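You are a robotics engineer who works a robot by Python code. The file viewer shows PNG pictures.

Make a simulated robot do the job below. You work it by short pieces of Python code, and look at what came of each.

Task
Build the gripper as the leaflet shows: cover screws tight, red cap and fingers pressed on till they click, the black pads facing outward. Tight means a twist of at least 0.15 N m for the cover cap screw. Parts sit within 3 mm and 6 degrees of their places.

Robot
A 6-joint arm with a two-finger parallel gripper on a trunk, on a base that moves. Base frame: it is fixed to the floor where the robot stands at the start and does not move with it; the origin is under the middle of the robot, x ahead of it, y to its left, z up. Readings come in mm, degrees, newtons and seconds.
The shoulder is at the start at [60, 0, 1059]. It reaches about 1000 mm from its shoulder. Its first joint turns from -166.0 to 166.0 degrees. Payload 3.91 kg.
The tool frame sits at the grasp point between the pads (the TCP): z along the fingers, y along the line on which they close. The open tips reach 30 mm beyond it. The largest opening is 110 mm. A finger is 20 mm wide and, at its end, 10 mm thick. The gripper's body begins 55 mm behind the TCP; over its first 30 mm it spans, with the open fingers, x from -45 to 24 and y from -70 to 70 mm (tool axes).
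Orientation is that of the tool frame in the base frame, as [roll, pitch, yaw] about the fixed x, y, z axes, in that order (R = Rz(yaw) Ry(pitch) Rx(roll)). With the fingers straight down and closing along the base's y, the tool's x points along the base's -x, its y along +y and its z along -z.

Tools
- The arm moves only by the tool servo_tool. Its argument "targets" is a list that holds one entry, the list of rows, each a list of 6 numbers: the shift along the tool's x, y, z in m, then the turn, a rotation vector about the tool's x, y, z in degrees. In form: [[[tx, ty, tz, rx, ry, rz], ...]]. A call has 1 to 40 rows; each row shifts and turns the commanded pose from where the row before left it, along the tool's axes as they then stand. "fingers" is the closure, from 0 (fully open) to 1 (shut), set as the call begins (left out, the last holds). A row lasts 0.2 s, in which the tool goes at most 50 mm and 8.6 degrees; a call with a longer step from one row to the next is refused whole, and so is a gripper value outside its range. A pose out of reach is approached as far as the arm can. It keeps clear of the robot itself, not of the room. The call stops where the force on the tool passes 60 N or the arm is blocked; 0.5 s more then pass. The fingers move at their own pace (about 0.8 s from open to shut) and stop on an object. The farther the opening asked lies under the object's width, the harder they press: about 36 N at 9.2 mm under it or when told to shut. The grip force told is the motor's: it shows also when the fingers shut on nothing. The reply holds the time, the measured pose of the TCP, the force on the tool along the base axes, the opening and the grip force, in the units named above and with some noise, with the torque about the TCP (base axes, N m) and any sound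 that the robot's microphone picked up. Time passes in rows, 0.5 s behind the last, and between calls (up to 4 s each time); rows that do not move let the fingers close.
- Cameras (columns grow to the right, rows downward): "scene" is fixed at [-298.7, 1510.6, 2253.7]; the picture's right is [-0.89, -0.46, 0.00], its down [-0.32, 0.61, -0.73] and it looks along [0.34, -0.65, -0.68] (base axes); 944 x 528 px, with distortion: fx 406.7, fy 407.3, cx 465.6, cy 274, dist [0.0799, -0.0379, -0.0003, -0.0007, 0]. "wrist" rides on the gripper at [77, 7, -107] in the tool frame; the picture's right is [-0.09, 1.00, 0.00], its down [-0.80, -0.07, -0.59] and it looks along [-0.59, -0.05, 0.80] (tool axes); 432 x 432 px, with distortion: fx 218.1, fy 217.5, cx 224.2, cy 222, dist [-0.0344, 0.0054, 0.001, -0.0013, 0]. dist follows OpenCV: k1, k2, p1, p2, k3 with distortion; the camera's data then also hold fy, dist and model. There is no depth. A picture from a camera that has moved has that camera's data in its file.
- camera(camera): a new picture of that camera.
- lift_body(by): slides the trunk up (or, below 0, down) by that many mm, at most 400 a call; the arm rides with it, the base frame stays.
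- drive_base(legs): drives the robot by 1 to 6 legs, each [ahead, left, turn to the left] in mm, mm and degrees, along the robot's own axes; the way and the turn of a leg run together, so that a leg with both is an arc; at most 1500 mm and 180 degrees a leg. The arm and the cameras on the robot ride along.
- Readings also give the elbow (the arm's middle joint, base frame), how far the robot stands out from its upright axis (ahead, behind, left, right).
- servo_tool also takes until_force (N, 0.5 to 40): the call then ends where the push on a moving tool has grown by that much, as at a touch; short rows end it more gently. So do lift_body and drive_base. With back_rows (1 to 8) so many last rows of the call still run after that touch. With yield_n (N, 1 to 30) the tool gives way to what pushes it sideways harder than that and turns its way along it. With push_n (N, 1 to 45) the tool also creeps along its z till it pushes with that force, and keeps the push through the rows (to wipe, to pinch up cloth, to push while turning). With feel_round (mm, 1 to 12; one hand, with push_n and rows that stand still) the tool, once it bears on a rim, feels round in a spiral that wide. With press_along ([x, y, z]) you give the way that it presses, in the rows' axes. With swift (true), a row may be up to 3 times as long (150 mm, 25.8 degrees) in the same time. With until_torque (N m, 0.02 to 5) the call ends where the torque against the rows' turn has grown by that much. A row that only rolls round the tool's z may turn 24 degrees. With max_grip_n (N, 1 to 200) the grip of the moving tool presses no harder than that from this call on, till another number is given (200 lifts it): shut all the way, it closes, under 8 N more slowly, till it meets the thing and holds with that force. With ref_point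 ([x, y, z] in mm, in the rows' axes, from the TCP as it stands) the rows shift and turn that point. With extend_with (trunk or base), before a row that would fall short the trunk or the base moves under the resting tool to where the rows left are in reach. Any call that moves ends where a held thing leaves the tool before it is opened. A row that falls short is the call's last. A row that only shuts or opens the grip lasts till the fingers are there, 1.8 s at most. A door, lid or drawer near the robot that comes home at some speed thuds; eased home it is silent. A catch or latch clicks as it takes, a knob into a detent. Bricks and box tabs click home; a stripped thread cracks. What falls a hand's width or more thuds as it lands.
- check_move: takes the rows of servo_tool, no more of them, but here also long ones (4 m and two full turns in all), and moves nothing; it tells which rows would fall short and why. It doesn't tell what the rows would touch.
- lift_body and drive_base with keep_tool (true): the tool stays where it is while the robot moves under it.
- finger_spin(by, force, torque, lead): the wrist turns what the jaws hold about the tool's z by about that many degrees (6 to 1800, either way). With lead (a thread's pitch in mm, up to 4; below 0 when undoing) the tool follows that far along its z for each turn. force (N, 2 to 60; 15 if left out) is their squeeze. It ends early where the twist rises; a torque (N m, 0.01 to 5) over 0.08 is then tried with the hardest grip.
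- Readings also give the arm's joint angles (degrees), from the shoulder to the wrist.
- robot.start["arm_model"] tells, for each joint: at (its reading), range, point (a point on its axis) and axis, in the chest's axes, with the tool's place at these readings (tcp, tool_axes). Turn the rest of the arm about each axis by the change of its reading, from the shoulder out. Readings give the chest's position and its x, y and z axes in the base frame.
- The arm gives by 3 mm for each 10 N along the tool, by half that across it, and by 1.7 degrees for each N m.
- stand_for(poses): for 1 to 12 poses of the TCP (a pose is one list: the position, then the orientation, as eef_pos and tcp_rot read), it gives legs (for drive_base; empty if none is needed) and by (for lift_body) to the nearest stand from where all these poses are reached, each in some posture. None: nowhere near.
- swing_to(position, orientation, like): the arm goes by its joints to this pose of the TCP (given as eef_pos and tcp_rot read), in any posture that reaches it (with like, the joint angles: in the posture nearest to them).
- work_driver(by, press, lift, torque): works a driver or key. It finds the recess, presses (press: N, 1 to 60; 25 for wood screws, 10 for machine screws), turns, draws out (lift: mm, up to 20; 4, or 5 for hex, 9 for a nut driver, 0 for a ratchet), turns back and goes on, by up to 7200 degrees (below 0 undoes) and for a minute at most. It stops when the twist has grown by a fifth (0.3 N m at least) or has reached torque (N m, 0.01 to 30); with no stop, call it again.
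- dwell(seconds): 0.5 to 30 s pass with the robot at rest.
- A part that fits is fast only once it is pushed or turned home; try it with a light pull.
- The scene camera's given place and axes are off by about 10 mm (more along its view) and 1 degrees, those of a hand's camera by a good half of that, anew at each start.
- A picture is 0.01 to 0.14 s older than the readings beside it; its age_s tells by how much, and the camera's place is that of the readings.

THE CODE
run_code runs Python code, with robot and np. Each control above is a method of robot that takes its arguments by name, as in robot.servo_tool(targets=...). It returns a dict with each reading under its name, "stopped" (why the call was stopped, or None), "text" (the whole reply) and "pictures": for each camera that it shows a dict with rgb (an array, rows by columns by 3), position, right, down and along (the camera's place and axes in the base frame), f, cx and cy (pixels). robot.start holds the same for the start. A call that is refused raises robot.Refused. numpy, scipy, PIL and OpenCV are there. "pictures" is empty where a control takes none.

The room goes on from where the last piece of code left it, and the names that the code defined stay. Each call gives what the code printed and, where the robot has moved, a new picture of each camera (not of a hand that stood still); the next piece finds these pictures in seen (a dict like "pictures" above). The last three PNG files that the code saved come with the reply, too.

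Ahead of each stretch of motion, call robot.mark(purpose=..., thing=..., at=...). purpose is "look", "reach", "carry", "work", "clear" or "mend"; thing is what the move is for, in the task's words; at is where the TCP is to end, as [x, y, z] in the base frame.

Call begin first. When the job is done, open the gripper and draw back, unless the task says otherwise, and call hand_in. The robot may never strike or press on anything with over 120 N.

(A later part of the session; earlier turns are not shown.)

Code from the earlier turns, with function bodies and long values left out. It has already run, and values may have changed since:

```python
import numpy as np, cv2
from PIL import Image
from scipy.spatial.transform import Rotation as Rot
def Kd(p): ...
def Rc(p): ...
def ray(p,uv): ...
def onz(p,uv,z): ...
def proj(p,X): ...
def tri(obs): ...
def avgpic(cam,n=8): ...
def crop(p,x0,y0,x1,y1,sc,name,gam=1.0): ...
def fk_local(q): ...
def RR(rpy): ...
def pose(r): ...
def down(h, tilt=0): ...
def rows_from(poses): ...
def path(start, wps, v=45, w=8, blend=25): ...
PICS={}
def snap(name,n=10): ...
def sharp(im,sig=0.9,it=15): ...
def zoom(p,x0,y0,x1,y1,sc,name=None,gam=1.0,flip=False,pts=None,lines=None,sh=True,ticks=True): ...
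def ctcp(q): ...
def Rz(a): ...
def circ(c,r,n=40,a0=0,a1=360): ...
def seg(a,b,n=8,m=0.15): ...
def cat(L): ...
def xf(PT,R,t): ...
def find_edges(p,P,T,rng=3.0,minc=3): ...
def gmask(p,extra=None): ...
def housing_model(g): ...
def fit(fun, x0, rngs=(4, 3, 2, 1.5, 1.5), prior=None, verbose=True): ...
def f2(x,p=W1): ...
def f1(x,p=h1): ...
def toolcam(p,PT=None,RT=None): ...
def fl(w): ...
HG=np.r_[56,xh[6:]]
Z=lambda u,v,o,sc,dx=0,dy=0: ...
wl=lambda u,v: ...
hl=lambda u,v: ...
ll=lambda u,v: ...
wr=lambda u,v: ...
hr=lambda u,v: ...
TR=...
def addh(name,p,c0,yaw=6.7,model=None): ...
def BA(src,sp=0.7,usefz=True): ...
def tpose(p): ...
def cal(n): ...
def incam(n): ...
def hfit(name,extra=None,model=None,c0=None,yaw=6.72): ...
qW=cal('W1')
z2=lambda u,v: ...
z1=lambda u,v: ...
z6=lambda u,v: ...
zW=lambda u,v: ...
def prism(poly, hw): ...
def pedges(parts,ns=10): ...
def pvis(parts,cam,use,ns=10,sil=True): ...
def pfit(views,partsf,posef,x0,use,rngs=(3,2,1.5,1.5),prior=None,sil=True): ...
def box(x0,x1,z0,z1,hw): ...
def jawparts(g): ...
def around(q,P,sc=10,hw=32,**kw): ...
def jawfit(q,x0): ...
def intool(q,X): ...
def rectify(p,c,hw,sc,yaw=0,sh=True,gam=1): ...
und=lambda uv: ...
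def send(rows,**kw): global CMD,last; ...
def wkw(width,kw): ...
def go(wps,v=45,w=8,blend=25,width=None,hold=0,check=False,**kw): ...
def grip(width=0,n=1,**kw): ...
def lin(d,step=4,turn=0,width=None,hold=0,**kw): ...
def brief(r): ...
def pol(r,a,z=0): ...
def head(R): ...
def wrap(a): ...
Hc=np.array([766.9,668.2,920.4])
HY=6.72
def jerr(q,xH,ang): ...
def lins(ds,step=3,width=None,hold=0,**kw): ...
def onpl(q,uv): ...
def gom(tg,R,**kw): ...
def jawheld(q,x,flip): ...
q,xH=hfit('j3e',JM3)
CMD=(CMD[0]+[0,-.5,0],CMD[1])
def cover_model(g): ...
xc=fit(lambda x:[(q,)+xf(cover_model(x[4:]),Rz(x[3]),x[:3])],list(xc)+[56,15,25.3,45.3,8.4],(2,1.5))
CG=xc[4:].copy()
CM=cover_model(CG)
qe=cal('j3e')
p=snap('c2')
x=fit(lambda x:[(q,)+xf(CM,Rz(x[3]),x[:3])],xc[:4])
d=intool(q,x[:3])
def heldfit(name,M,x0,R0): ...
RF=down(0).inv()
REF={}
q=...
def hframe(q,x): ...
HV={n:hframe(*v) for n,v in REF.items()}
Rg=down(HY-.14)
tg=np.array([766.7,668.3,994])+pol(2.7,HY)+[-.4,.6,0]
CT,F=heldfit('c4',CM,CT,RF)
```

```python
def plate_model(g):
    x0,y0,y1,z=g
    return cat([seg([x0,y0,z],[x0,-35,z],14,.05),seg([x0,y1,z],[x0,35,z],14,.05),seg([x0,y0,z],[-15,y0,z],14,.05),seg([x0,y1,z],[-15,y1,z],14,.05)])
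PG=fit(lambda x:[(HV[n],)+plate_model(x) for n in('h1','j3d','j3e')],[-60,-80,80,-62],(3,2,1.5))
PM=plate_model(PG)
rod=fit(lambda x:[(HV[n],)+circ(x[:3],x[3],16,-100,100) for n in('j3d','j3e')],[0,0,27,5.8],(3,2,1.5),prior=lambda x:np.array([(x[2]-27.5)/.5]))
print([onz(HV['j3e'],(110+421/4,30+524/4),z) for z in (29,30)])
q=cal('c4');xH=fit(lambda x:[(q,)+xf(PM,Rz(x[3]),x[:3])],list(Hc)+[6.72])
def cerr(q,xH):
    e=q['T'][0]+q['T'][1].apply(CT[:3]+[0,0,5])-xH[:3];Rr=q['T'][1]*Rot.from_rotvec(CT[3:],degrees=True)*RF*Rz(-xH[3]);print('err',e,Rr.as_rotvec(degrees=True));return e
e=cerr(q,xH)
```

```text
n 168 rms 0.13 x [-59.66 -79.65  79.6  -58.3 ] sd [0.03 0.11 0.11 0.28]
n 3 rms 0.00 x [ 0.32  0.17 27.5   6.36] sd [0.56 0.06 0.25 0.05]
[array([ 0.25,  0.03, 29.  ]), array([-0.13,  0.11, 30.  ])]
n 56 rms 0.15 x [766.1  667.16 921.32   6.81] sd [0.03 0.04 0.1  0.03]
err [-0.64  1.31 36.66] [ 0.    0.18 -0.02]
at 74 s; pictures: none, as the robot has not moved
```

```python
def pfit_plate(name):
    p=snap(name);q=cal(name);im=p['rgb'];q['mask']=cv2.dilate((im[...,2]>im[...,1]*1.3).astype(np.uint8),np.ones((9,9),np.uint8))>0
    return q,fit(lambda x:[(q,)+xf(PM,Rz(x[3]),x[:3])],list(Hc)+[6.72])
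lin([.5,-.9,-4.5],2.3,hold=1)
q,xH=pfit_plate('c5');e=cerr(q,xH)
```

```text
t 74.5 pos [770.1, 668.3, 990.0] rot [179.8, -0.2, -173.4] F [0.0, -0.2, -1.9] T [0.03, 0.01, -0.03] w 29.4 g 36.1 q [0.6, 30.5, 0.0, 96.9, 0.4, 52.7, -0.6] stop None
    read-cmd [ 0.62 -0.02  0.5 ] [0.18 0.22 0.02]
n 55 rms 0.14 x [767.73 668.06 920.09   6.78] sd [0.03 0.04 0.11 0.03]
err [-0.47  0.07 30.59] [ 0.08  0.17 -0.  ]
at 75 s; pictures: scene, wrist
```

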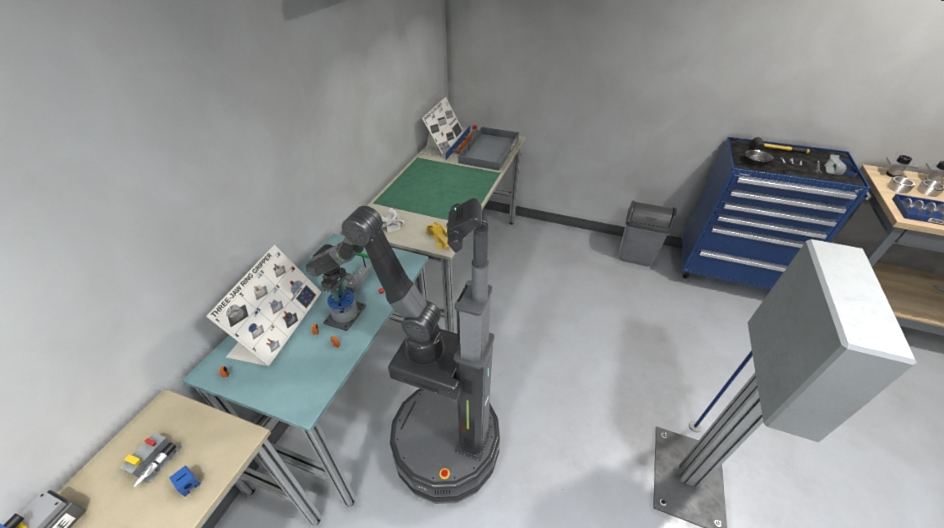

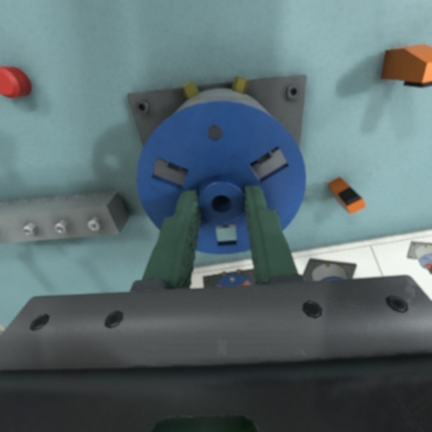

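```python
lins([[.4,0,-1.5],[0,0,-33]],3,until_force=6)
q,xH=pfit_plate('c6');gmask(PICS['c6']);CT,F=heldfit('c6',CM,CT,RF);e=cerr(q,xH)
zoom(q,100,60,340,280,4.5,'a.png',0.7);
```

```text
t 77.4 pos [768.1, 667.3, 960.6] rot [179.8, -0.2, -173.4] F [-1.0, 1.1, 0.1] T [-0.05, -0.01, 0.0] w 29.4 g 36.1 q [0.7, 33.7, 0.0, 98.3, 0.4, 48.1, -0.8] stop stopped in row 12: the force on the tool changed by as much as was asked; the commanded pose now lies on the row's line, as far along as the tool got
    read-cmd [-1.72 -1.02 -0.02] [0.18 0.22 0.02]
n 56 rms 0.16 x [765.12 668.   920.34   6.76] sd [0.03 0.04 0.09 0.03]
n 137 rms 0.26 x [ 2.86 -0.08 34.09  0.03 -0.02 -0.31] sd [0.04 0.04 0.08 0.12 0.1  0.06]
err [ 0.05 -0.91  1.17] [0.26 0.13 0.17]
at 77 s; pictures: scene, wrist, a.png
```

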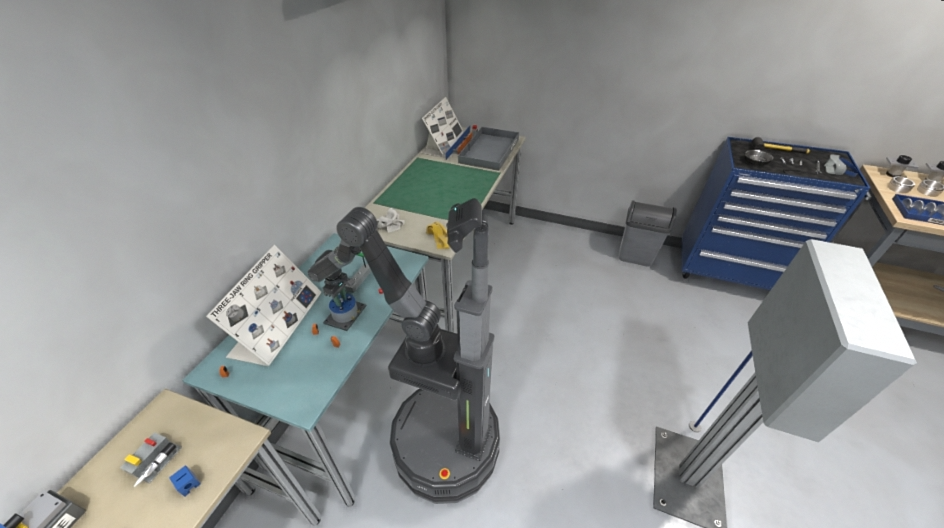

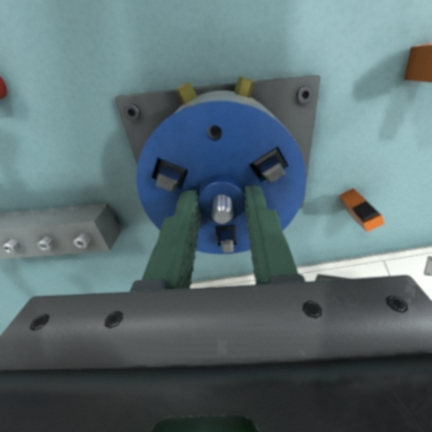

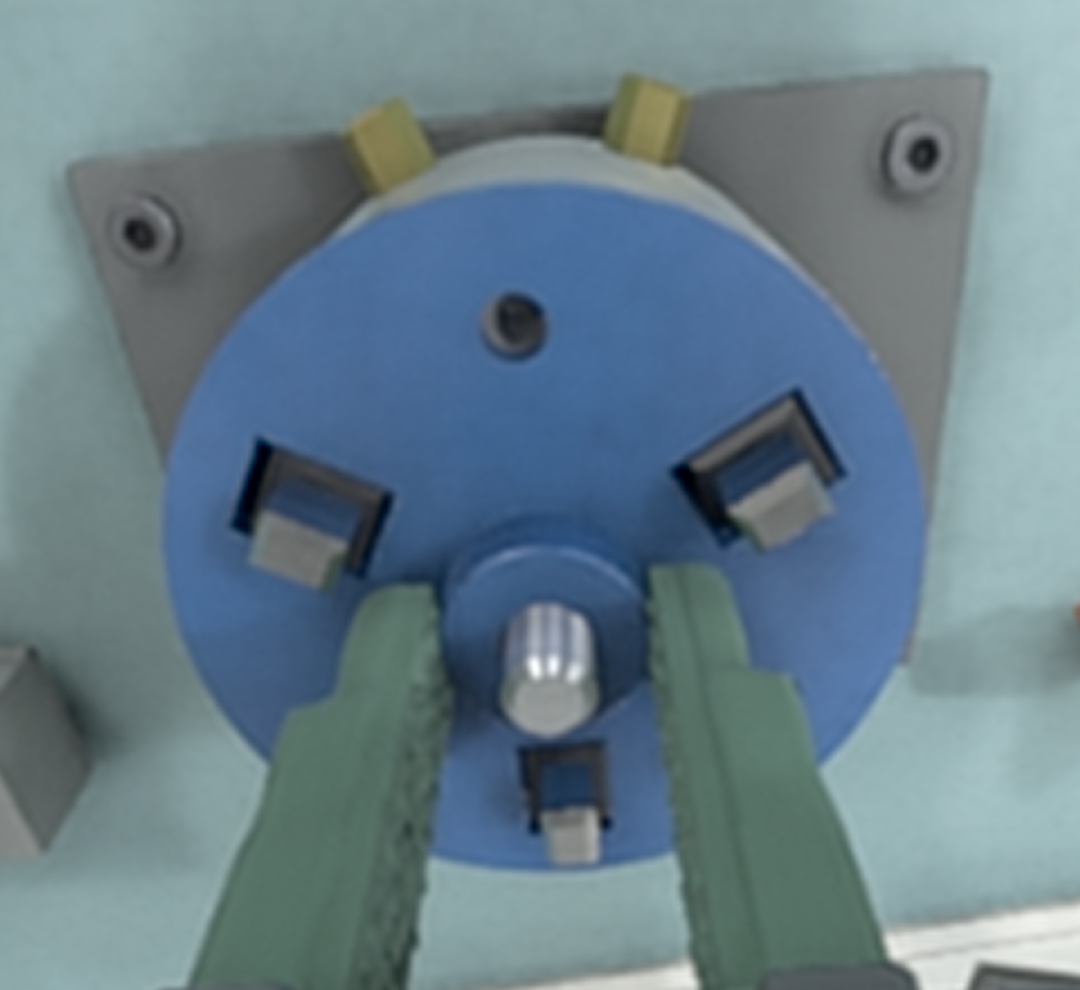

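```python
lin([0,.6,0],hold=1)
q,xH=pfit_plate('c7');gmask(PICS['c7']);CT,F=heldfit('c7',CM,CT,RF);e=cerr(q,xH)
zoom(q,190,108,240,158,12,'a.png',0.7)
Image.fromarray(np.vstack([zoom(PICS['c4'],15,210,115,245,14),zoom(PICS['j3d'],0,192,100,227,14),np.hstack([zoom(PICS['j1d'],25,83,75,118,14),zoom(PICS['j1f'],5,88,55,123,14)])])).save('b.png')
```

```text
t 78.0 pos [769.4, 667.9, 960.4] rot [179.8, -0.2, -173.4] F [0.6, -0.6, -0.9] T [0.02, 0.02, 0.03] w 29.4 g 35.6 q [0.5, 33.7, 0.0, 98.2, 0.3, 48.1, -0.6] stop None
    read-cmd [-0.42 -1.02 -0.22] [0.18 0.22 0.02]
n 56 rms 0.15 x [766.07 667.81 920.16   6.79] sd [0.03 0.04 0.09 0.03]
n 137 rms 0.24 x [ 2.76 -0.11 34.11  0.09  0.03 -0.18] sd [0.03 0.03 0.07 0.11 0.09 0.06]
err [ 0.47 -0.2   1.13] [ 0.11  0.21 -0.02]
at 78 s; pictures: scene, wrist, a.png, b.png
```

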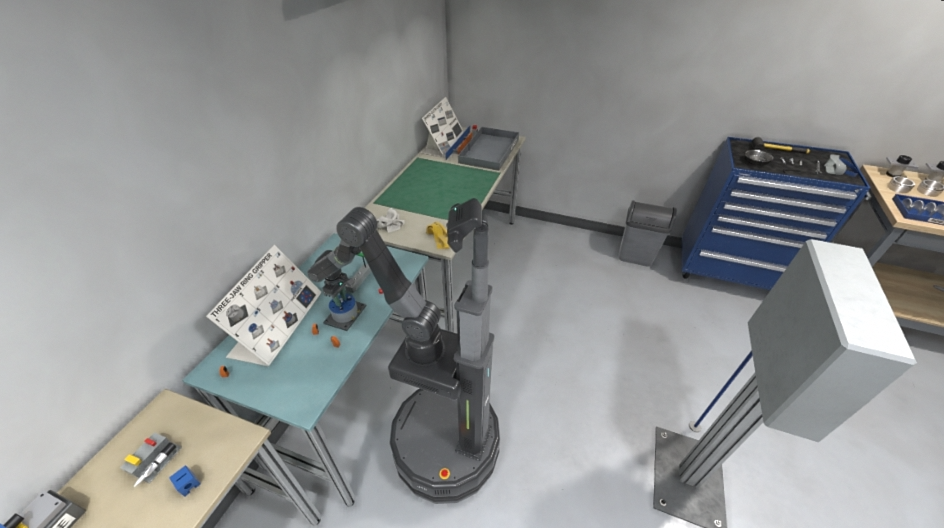

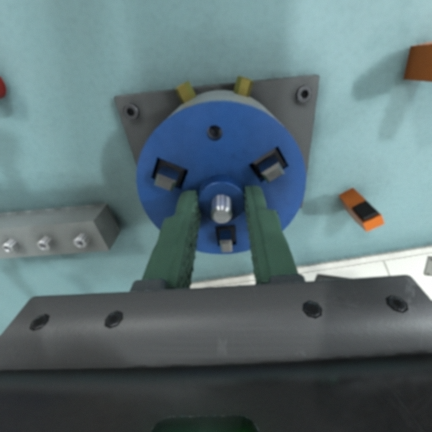

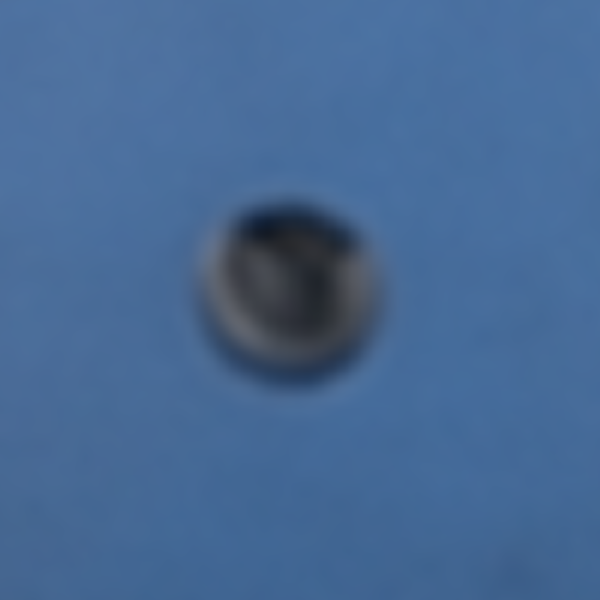

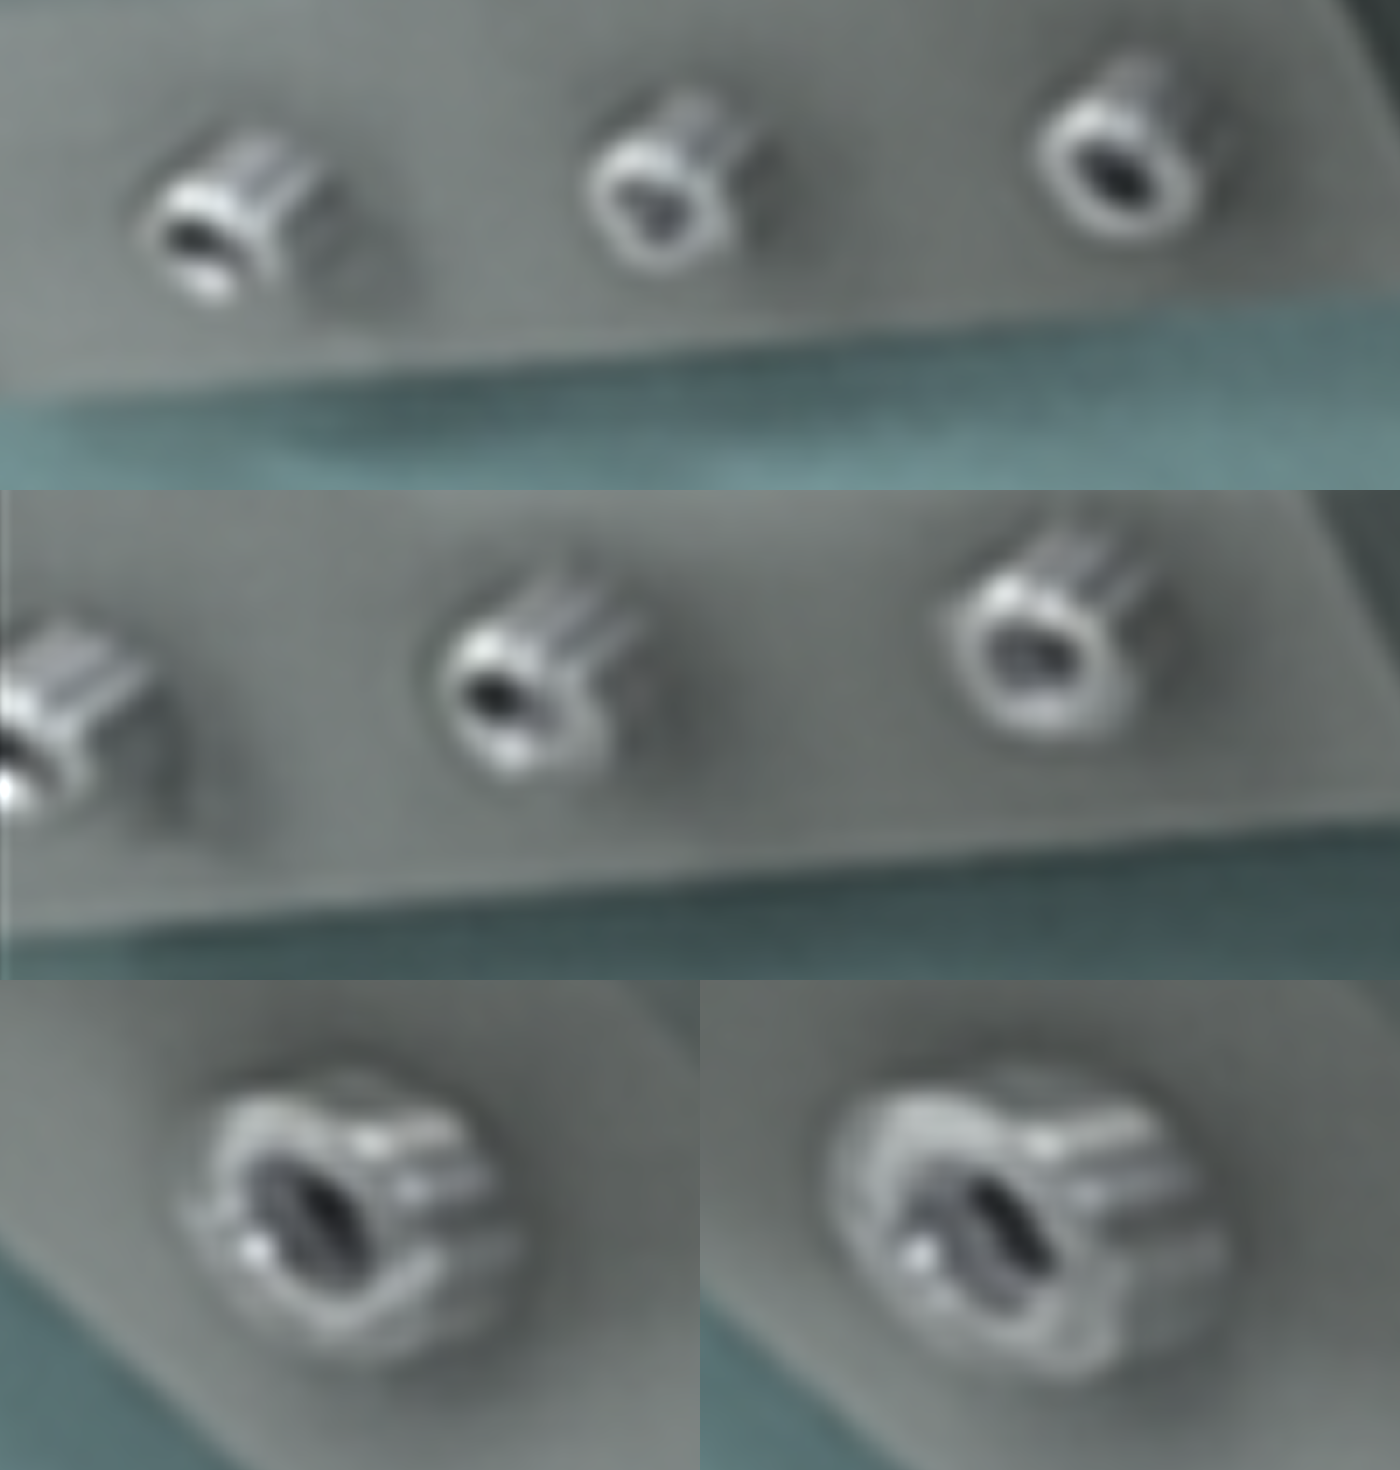

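```python
a=lambda u,v:(cal('c4'),Z(u,v,(15,210),14));b=lambda u,v:(cal('j3d'),Z(u,v,(0,192),14,0,490))
SC=[tri([a(1115,175),b(1035,660),(cal('j1d'),Z(305,1228,(25,83),14,0,980)),(cal('j1f'),Z(975,1238,(5,88),14,700,980)),(qW,wr(1070,231)[1])]),
tri([a(653,207),b(515,703),(qW,wr(862,257)[1]),(cal('h1'),hr(805,1166)[1])]),
tri([a(205,243),(qW,wr(662,271)[1]),(cal('h1'),hr(527,1218)[1])])]
for x in SC:print(x)
for t in TR[6:9]: print(tri([(cal(n),uv) for n,uv in t]))
print(tri([(cal('j1d'),(63,137)),(qW,wr(1205,310)[1]),(cal('c4'),(120,230))]))
Image.fromarray(np.hstack([rectify(cal(n),SC[0][0],12,25) for n in('j1d','j1f','j3d')])).save('a.png')
```

```text
(array([843.22, 526.23, 893.22]), [array([ 0.5, -0.3]), array([-0.6,  1. ]), array([1.7, 1.1]), array([-0.3, -1.1]), array([-0.3, -0. ])])
(array([849.52, 484.6 , 890.52]), [array([ 0.9, -0.2]), array([-0.1,  1.3]), array([-0.3, -0.5]), array([-0.3, -0.3])])
(array([852.94, 446.27, 892.69]), [array([0.8, 0.1]), array([-0.1, -0.1]), array([-0.7,  0.1])])
(array([841.66, 375.82, 885.12]), [array([0. , 0.5]), array([-0.3, -0.3]), array([-0.2, -0.5])])
(array([882.76, 380.53, 884.19]), [array([-0.2, -0. ]), array([ 0.2, -0. ]), array([ 0.1, -0. ])])
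(array([820.78, 545.52, 887.96]), [array([0.1, 0.1]), array([-0.1, -0.1])])
(array([861.1 , 548.19, 885.59]), [array([0.2, 0.1]), array([-0.6, -0.4]), array([0.8, 0.6])])
at 78 s; pictures: a.png
```

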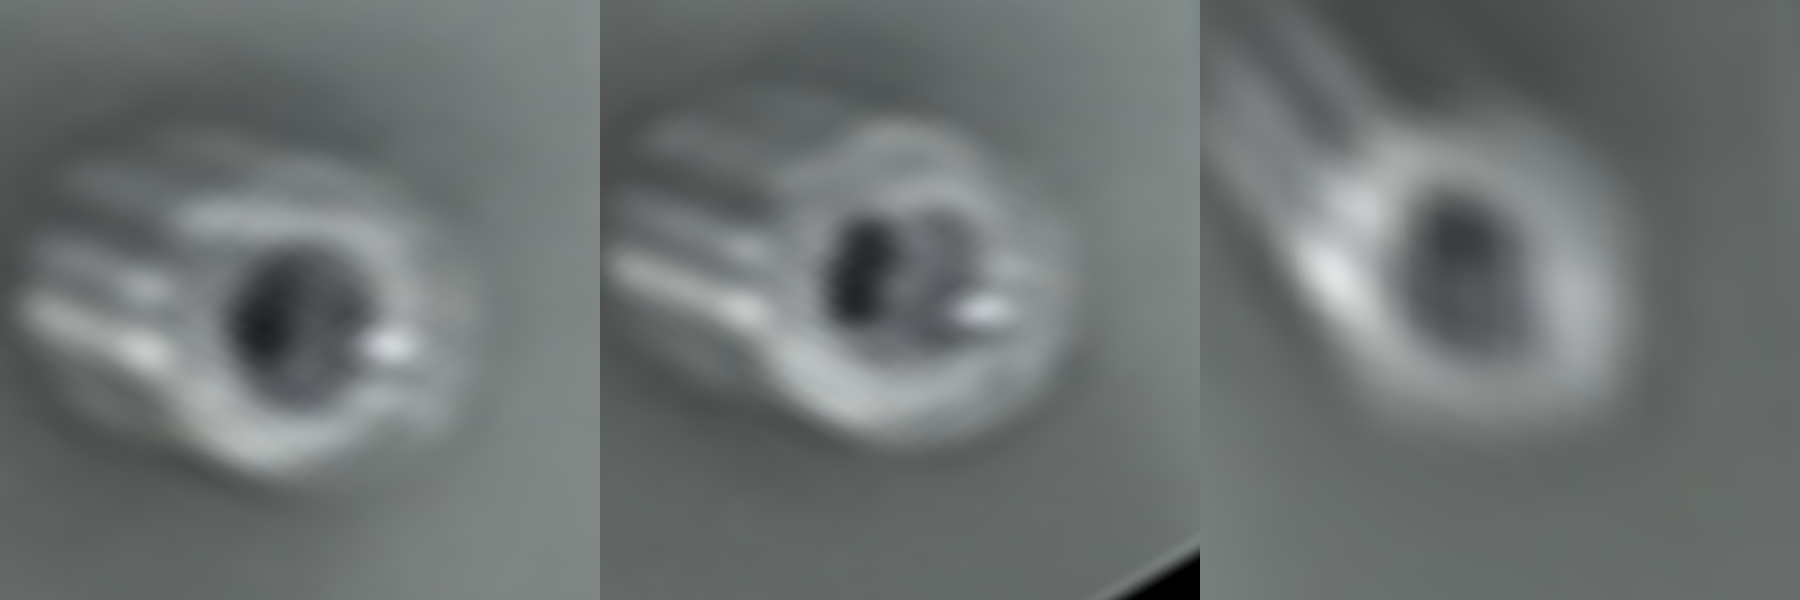

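```python
CMD=(CMD[0]+[-.5,-.3,0],CMD[1])
t0=CMD[0];wp=[(t0+[0,0,42],CMD[1]),([825,565,990],down(HY)),([843.2,526.2,940],down(HY))]
robot.mark(purpose="clear",thing="cover",at=list(map(float,wp[0][0])))
grip(35.5)
robot.mark(purpose="reach",thing="first cover screw",at=[843.2,526.2,916.5])
go(wp,blend=20)
p=snap('s1a');gmask(p);q=cal('s1a')
zoom(q,60,120,300,290,5,'a.png',0.8,pts=[x[0] for x in SC]);
Image.fromarray(rectify(q,SC[0][0],12,25)).save('b.png')
```

```text
t 78.8 pos [769.8, 668.7, 959.5] rot [179.8, -0.3, -173.4] F [0.1, -0.4, 1.0] T [0.03, -0.01, -0.05] w 35.1 g 0.0 q [0.5, 33.8, 0.0, 98.3, 0.4, 48.0, -0.5] stop None
    mean force : [0.32, -0.39, 0.17]
    read-cmd [ 0.48  0.08 -1.12] [0.16 0.32 0.02]
t 81.0 pos [843.2, 524.9, 940.3] rot [179.8, -0.3, -173.4] F [0.0, 1.3, 0.5] T [0.02, 0.0, -0.01] w 35.1 g 0.2 q [17.2, 45.0, 0.0, 81.0, 0.3, 54.2, -17.2] stop None
    read-cmd [ 0.  -1.3  0.3] [ 0.16  0.32 -0.12]
at 81 s; pictures: scene, wrist, a.png, b.png
```

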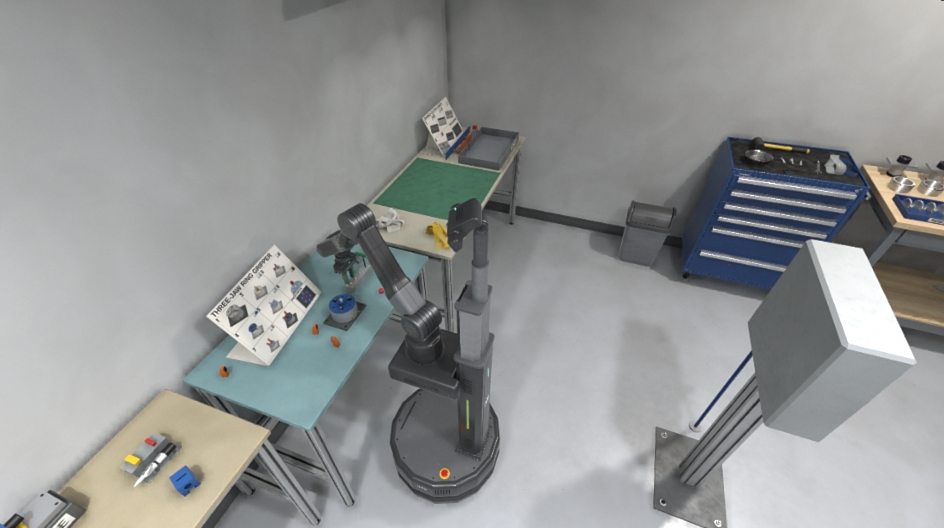

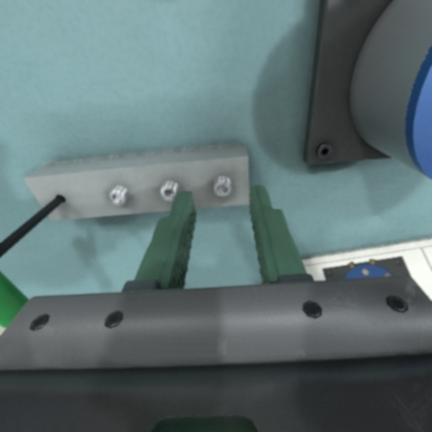

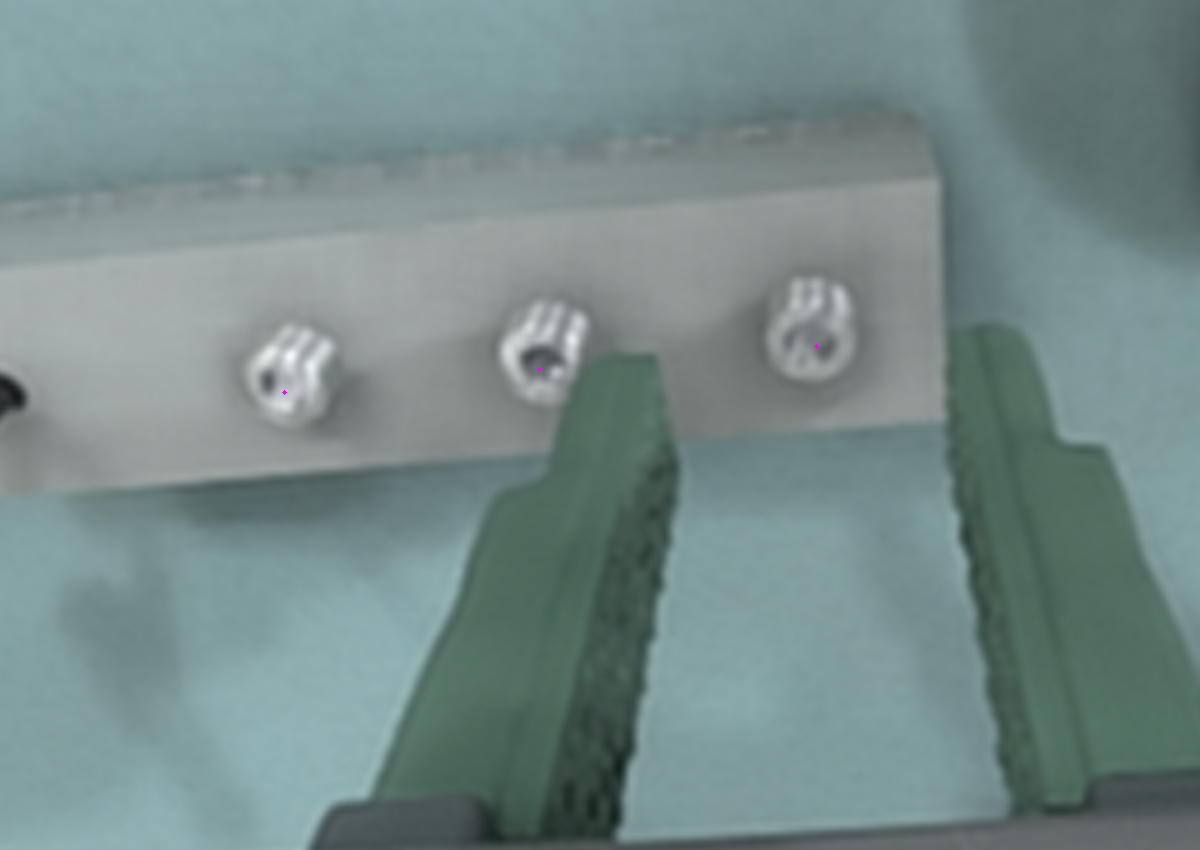

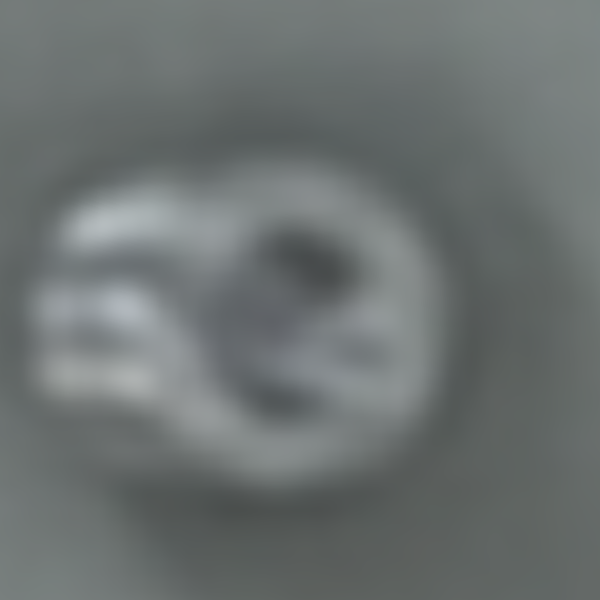

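```python
def rack_model(w,l): 
    C=[[-w/2,-l/2,0],[w/2,-l/2,0],[w/2,l/2,0],[-w/2,l/2,0]];return cat([seg(C[i],C[(i+1)%4],20,.04) for i in range(4)])
vs=[cal(n) for n in('s1a','j1f','j1d','pi1','W1')]
xr=fit(lambda x:[(v,)+xf(rack_model(x[4],x[5]),Rz(x[3]),x[:3]+x[6+3*i:9+3*i]) for i,v in enumerate(vs)],[851.5,462.5,885,6.72,40,170]+[0]*15,(3,2,1.5),prior=lambda x:x[6:]/.5)
RM=rack_model(xr[4],xr[5]);zr=xr[2]+xr[8]
def headfit(q,c,z,h):
    return fit(lambda x:[(q,)+cat([circ([x[0],x[1],z+7.5],x[2],16,h-85,h+85),circ([x[0],x[1],z],x[2],8,h+180-40,h+180+40)])],[c[0],c[1],6.5],(2,1.5))
x=headfit(q,[842.5,525.3],zr,HY)
gom([x[0],x[1]-.3,zr+32.2],down(HY),v=15,blend=6,width=24)
p=snap('s1b');gmask(p);q=cal('s1b')
x_=fit(lambda x:[(q,)+xf(RM,Rz(x[3]),x[:3])],xr[:4],(3,2,1.5),prior=lambda x:(x[2:3]-xr[2])/.5)
x=headfit(q,x,x_[2],HY);print(intool(q,[x[0],x[1],x_[2]]))
zoom(q,180,160,260,240,10,'a.png',0.8,pts=circ([x[0],x[1],x_[2]+7.5],6.5,20)[0]);
```

```text
n 223 rms 0.12 x [851.49 461.31 884.68   6.68  40.25 170.15  -0.74  -0.43  -0.3    0.12
   0.49  -0.05   0.07  -0.92   0.05   0.22   0.17   0.21   0.34   0.7
   0.08] sd [0.19 0.13 0.25 0.03 0.06 0.17 0.15 0.12 0.17 0.18 0.13 0.21 0.17 0.13
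 0.21 0.19 0.21 0.21 0.15 0.15 0.21]
n 23 rms 0.12 x [843.09 525.32   6.52] sd [0.04 0.04 0.03]
t 82.0 pos [842.7, 526.9, 916.7] rot [179.6, -0.3, -173.4] F [0.0, -0.4, -0.4] T [0.02, -0.01, 0.04] w 24.4 g 0.1 q [17.0, 47.2, 0.0, 81.9, 0.3, 51.2, -17.1] stop None
    read-cmd [-0.39  0.58  0.42] [ 0.36  0.34 -0.12]
n 47 rms 0.09 x [851.48 460.95 884.89   6.71] sd [0.07 0.05 0.08 0.05]
n 24 rms 0.10 x [844.07 525.5    6.65] sd [0.03 0.04 0.02]
[-1.37 -1.75 31.8 ]
at 82 s; pictures: scene, wrist, a.png
```

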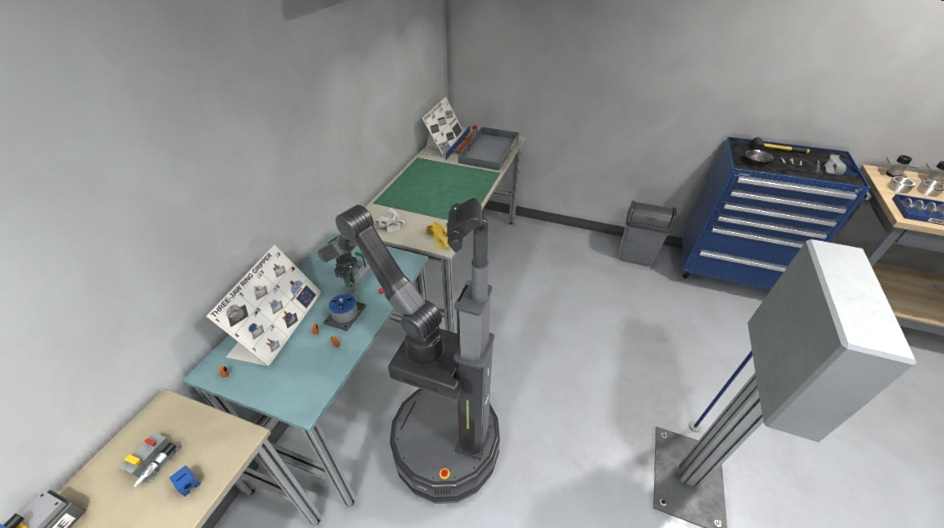

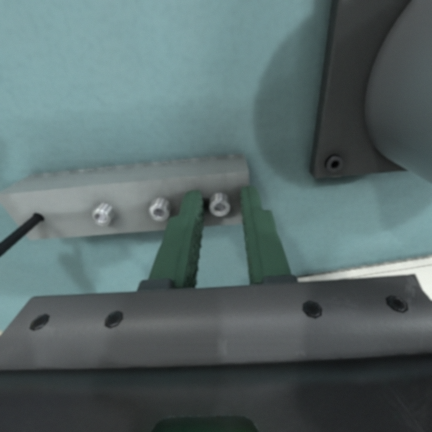

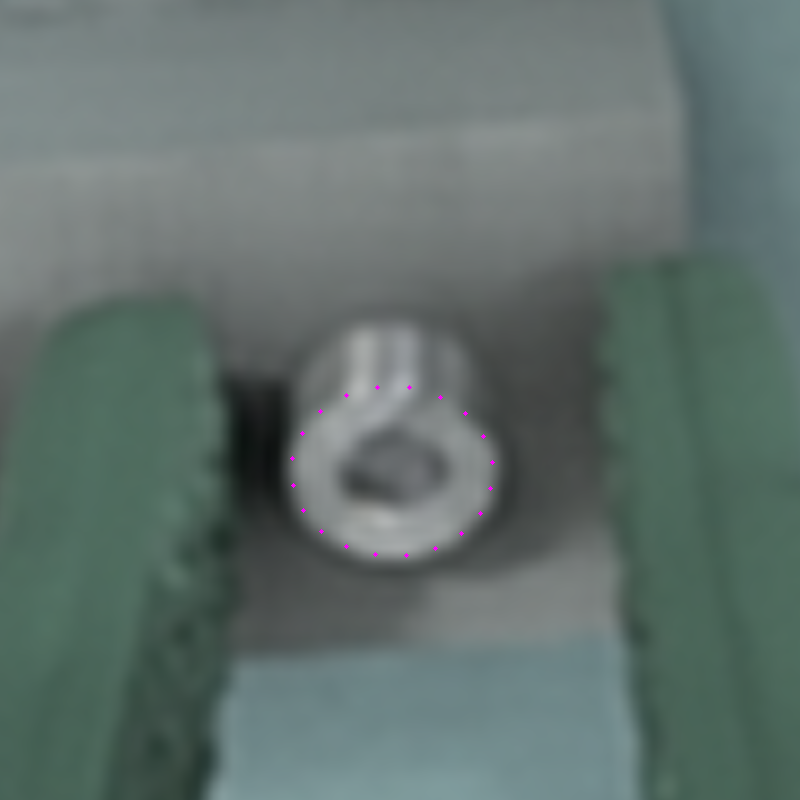

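```python
def scheck(name,x,h):
    p=snap(name);gmask(p);q=cal(name)
    x_=fit(lambda x:[(q,)+xf(RM,Rz(x[3]),x[:3])],xr[:4],(3,2,1.5),prior=lambda x:(x[2:3]-xr[2])/.5,verbose=False)
    x=headfit(q,x,x_[2],h);d=intool(q,[x[0],x[1],x_[2]]);print('in tool',d);return q,x,x_[2],d
lin([1.2,-.6,-.2])
grip()
q,x,zr,d=scheck('s1c',x,HY)
zoom(q,180,160,260,240,10,'a.png',0.8,pts=circ([x[0],x[1],zr+7.5],6.5,20)[0]);
```

```text
t 82.5 pos [844.5, 525.0, 913.8] rot [179.7, -0.3, -173.4] F [0.2, -0.1, 0.1] T [-0.01, 0.0, 0.01] w 24.4 g 0.0 q [17.1, 47.3, 0.0, 81.7, 0.3, 51.2, -17.1] stop None
    read-cmd [ 0.21 -0.72 -2.28] [ 0.26  0.33 -0.12]
t 83.3 pos [844.2, 524.9, 914.1] rot [179.6, -0.3, -173.4] F [-0.5, -0.3, 0.0] T [0.02, -0.01, 0.0] w 11.2 g 35.7 q [17.1, 47.3, 0.0, 81.7, 0.3, 51.3, -17.1] stop None
    mean force : [-0.05, -0.13, 0.16]
    read-cmd [-0.09 -0.82 -1.98] [ 0.36  0.34 -0.12]
n 13 rms 0.13 x [844.04 525.14   6.43] sd [0.04 0.11 0.04]
in tool [-0.06  0.02 30.55]
at 83 s; pictures: scene, wrist, a.png
```

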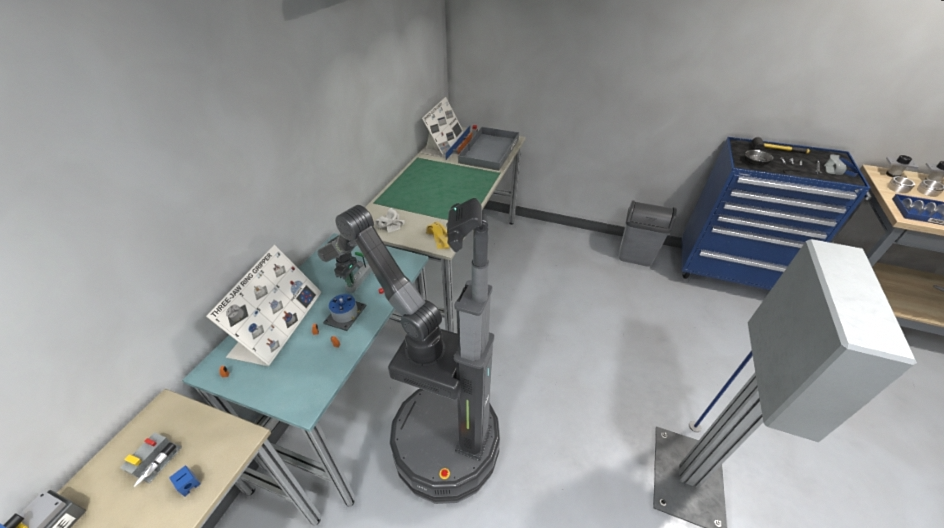

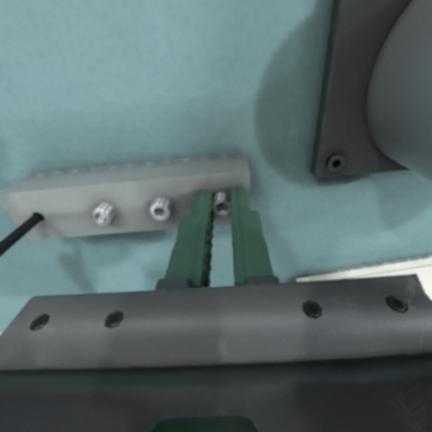

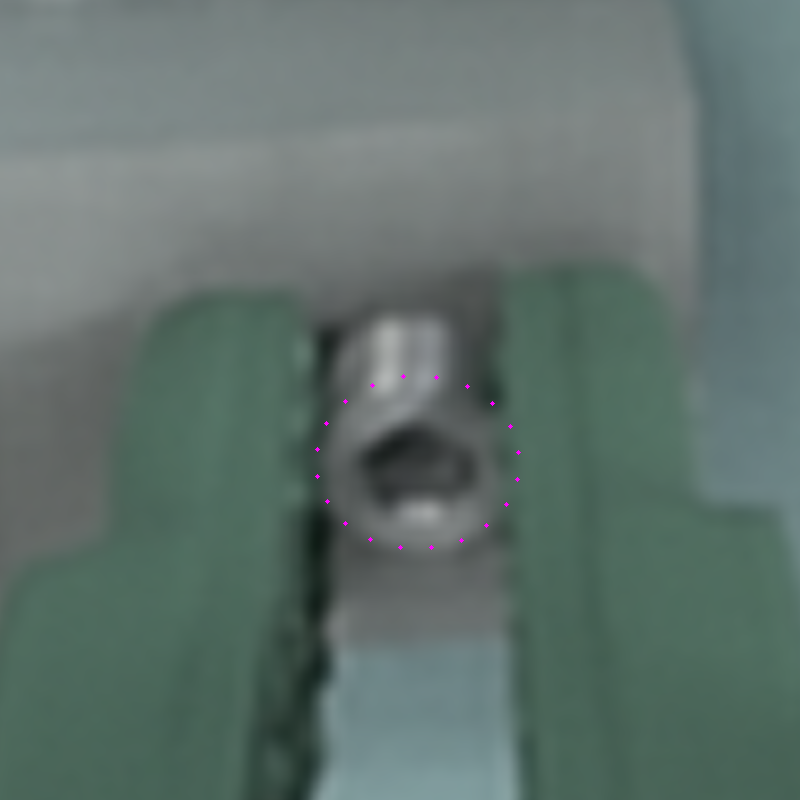

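```python
Cc=np.array([766.6,668.0,926.5])
tg=Cc+pol(40,HY-60)
robot.mark(purpose="carry",thing="first cover screw",at=[float(tg[0]),float(tg[1]),966])
t0=CMD[0]
go([(t0+[0,0,55],CMD[1]),([825,565,998],down(HY)),(tg+[0,0,62],down(HY))],v=35,blend=18,hold=1)
def cfit(name,extra=[(208,170),(234,170),(234,278),(208,278)],M=None):
    return hfit(name,extra,M or CM2,Cc)
CM2=cat([circ([0,0,0],CG[0],120)]+[circ(pol(40,60+120*k),CG[4]/2,16) for k in range(3)])
q,xC=cfit('s1d')
zoom(q,150,90,340,250,6,'a.png',0.8,pts=xf(CM2,Rz(xC[3]),xC[:3])[0]);zoom(q,190,150,255,220,14,'b.png',0.8);
```

```text
t 85.9 pos [791.9, 635.6, 987.8] rot [179.7, -0.2, -173.4] F [-0.7, -0.3, -0.6] T [0.02, -0.03, 0.02] w 11.2 g 36.1 q [4.8, 33.2, 0.0, 92.7, 0.2, 54.3, -4.8] stop None
    read-cmd [ 1.38 -0.34 -0.7 ] [ 0.27  0.23 -0.12]
n 127 rms 0.19 x [767.17 667.55 925.71   6.48] sd [0.02 0.02 0.05 0.06]
at 86 s; pictures: scene, wrist, a.png, b.png
```

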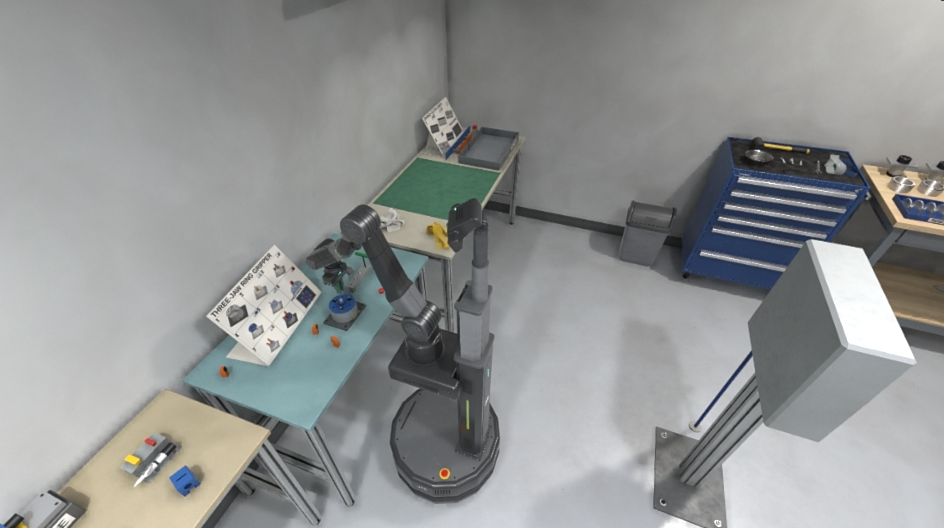

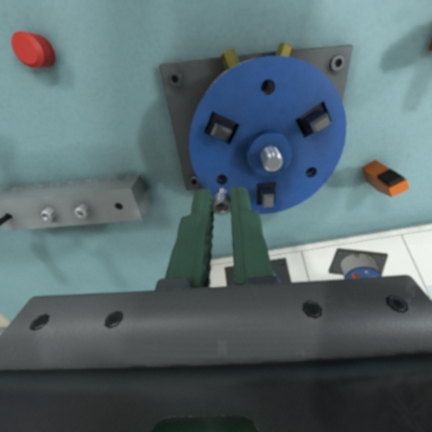

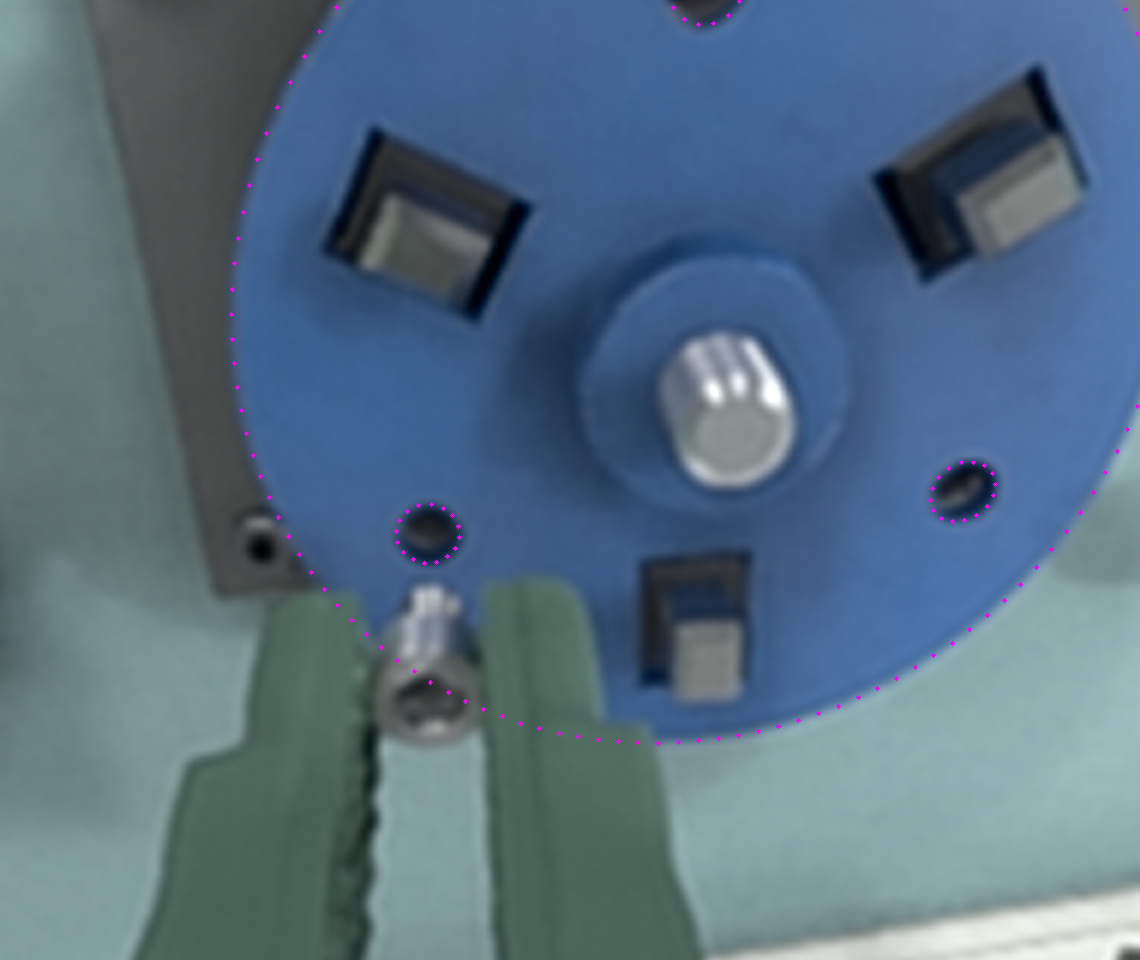

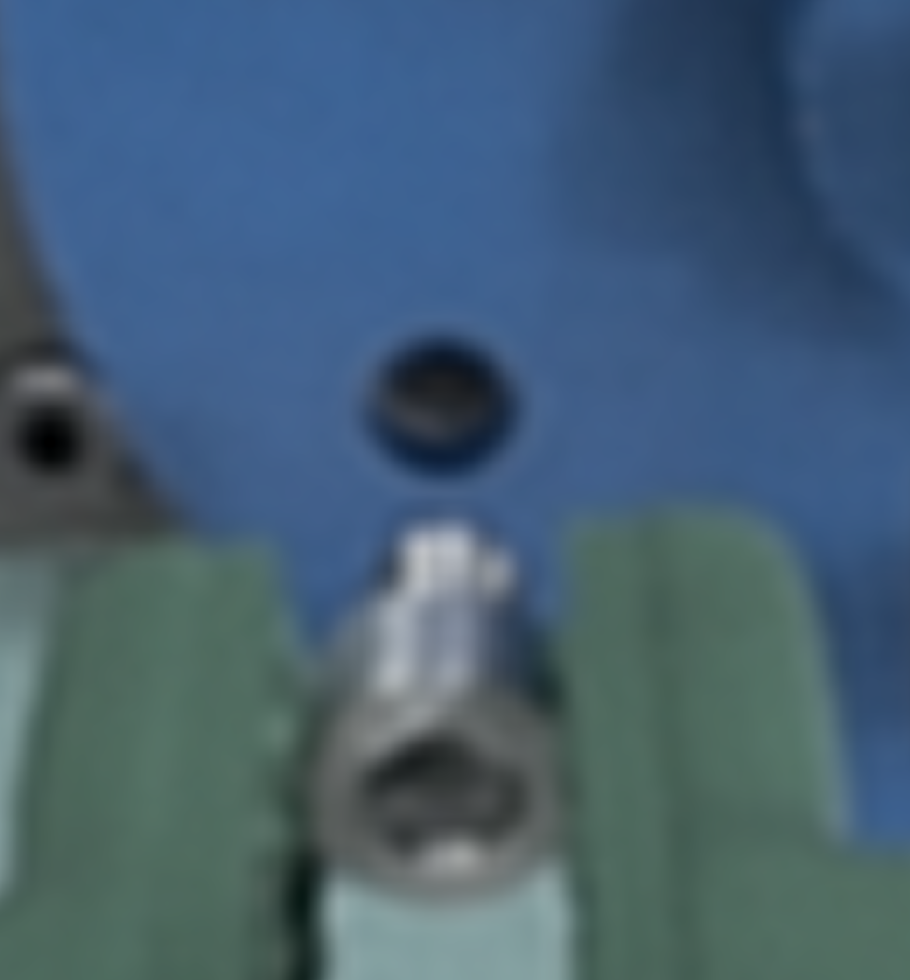

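```python
T=incam('s1d');print([onz(T,(221.5,187.3),z) for z in(40,42,44,46)],onz(T,(221.4,207.2),22.5))
ST=np.array([0,-.1,44.5])
def serr(q,xC,ang):
    e=q['T'][0]+q['T'][1].apply(ST)-xC[:3]-pol(40,xC[3]+ang);print('err',e);return e
e=serr(q,xC,-60)
lin([-e[0],-e[1],-(e[2]-2.5)],6,hold=1)
q,xC=cfit('s1e');e=serr(q,xC,-60);zoom(q,190,160,255,220,10,'b.png',0.8);
```

```text
[array([ 4.84,  0.3 , 40.  ]), array([ 3.81,  0.19, 42.  ]), array([ 2.77,  0.08, 44.  ]), array([ 1.74, -0.03, 46.  ])] [-0.23 -0.15 22.5 ]
err [ 0.74  0.32 17.59]
t 86.9 pos [791.0, 637.2, 973.6] rot [179.7, -0.2, -173.4] F [-0.6, 0.4, 0.5] T [0.01, -0.02, 0.0] w 11.2 g 35.9 q [4.7, 34.6, 0.0, 93.8, 0.2, 51.9, -4.7] stop None
    read-cmd [1.22 1.58 0.19] [ 0.27  0.23 -0.12]
n 122 rms 0.19 x [767.86 668.46 927.02   6.51] sd [0.02 0.02 0.04 0.05]
err [-0.84  0.95  2.08]
at 87 s; pictures: scene, wrist, b.png
```

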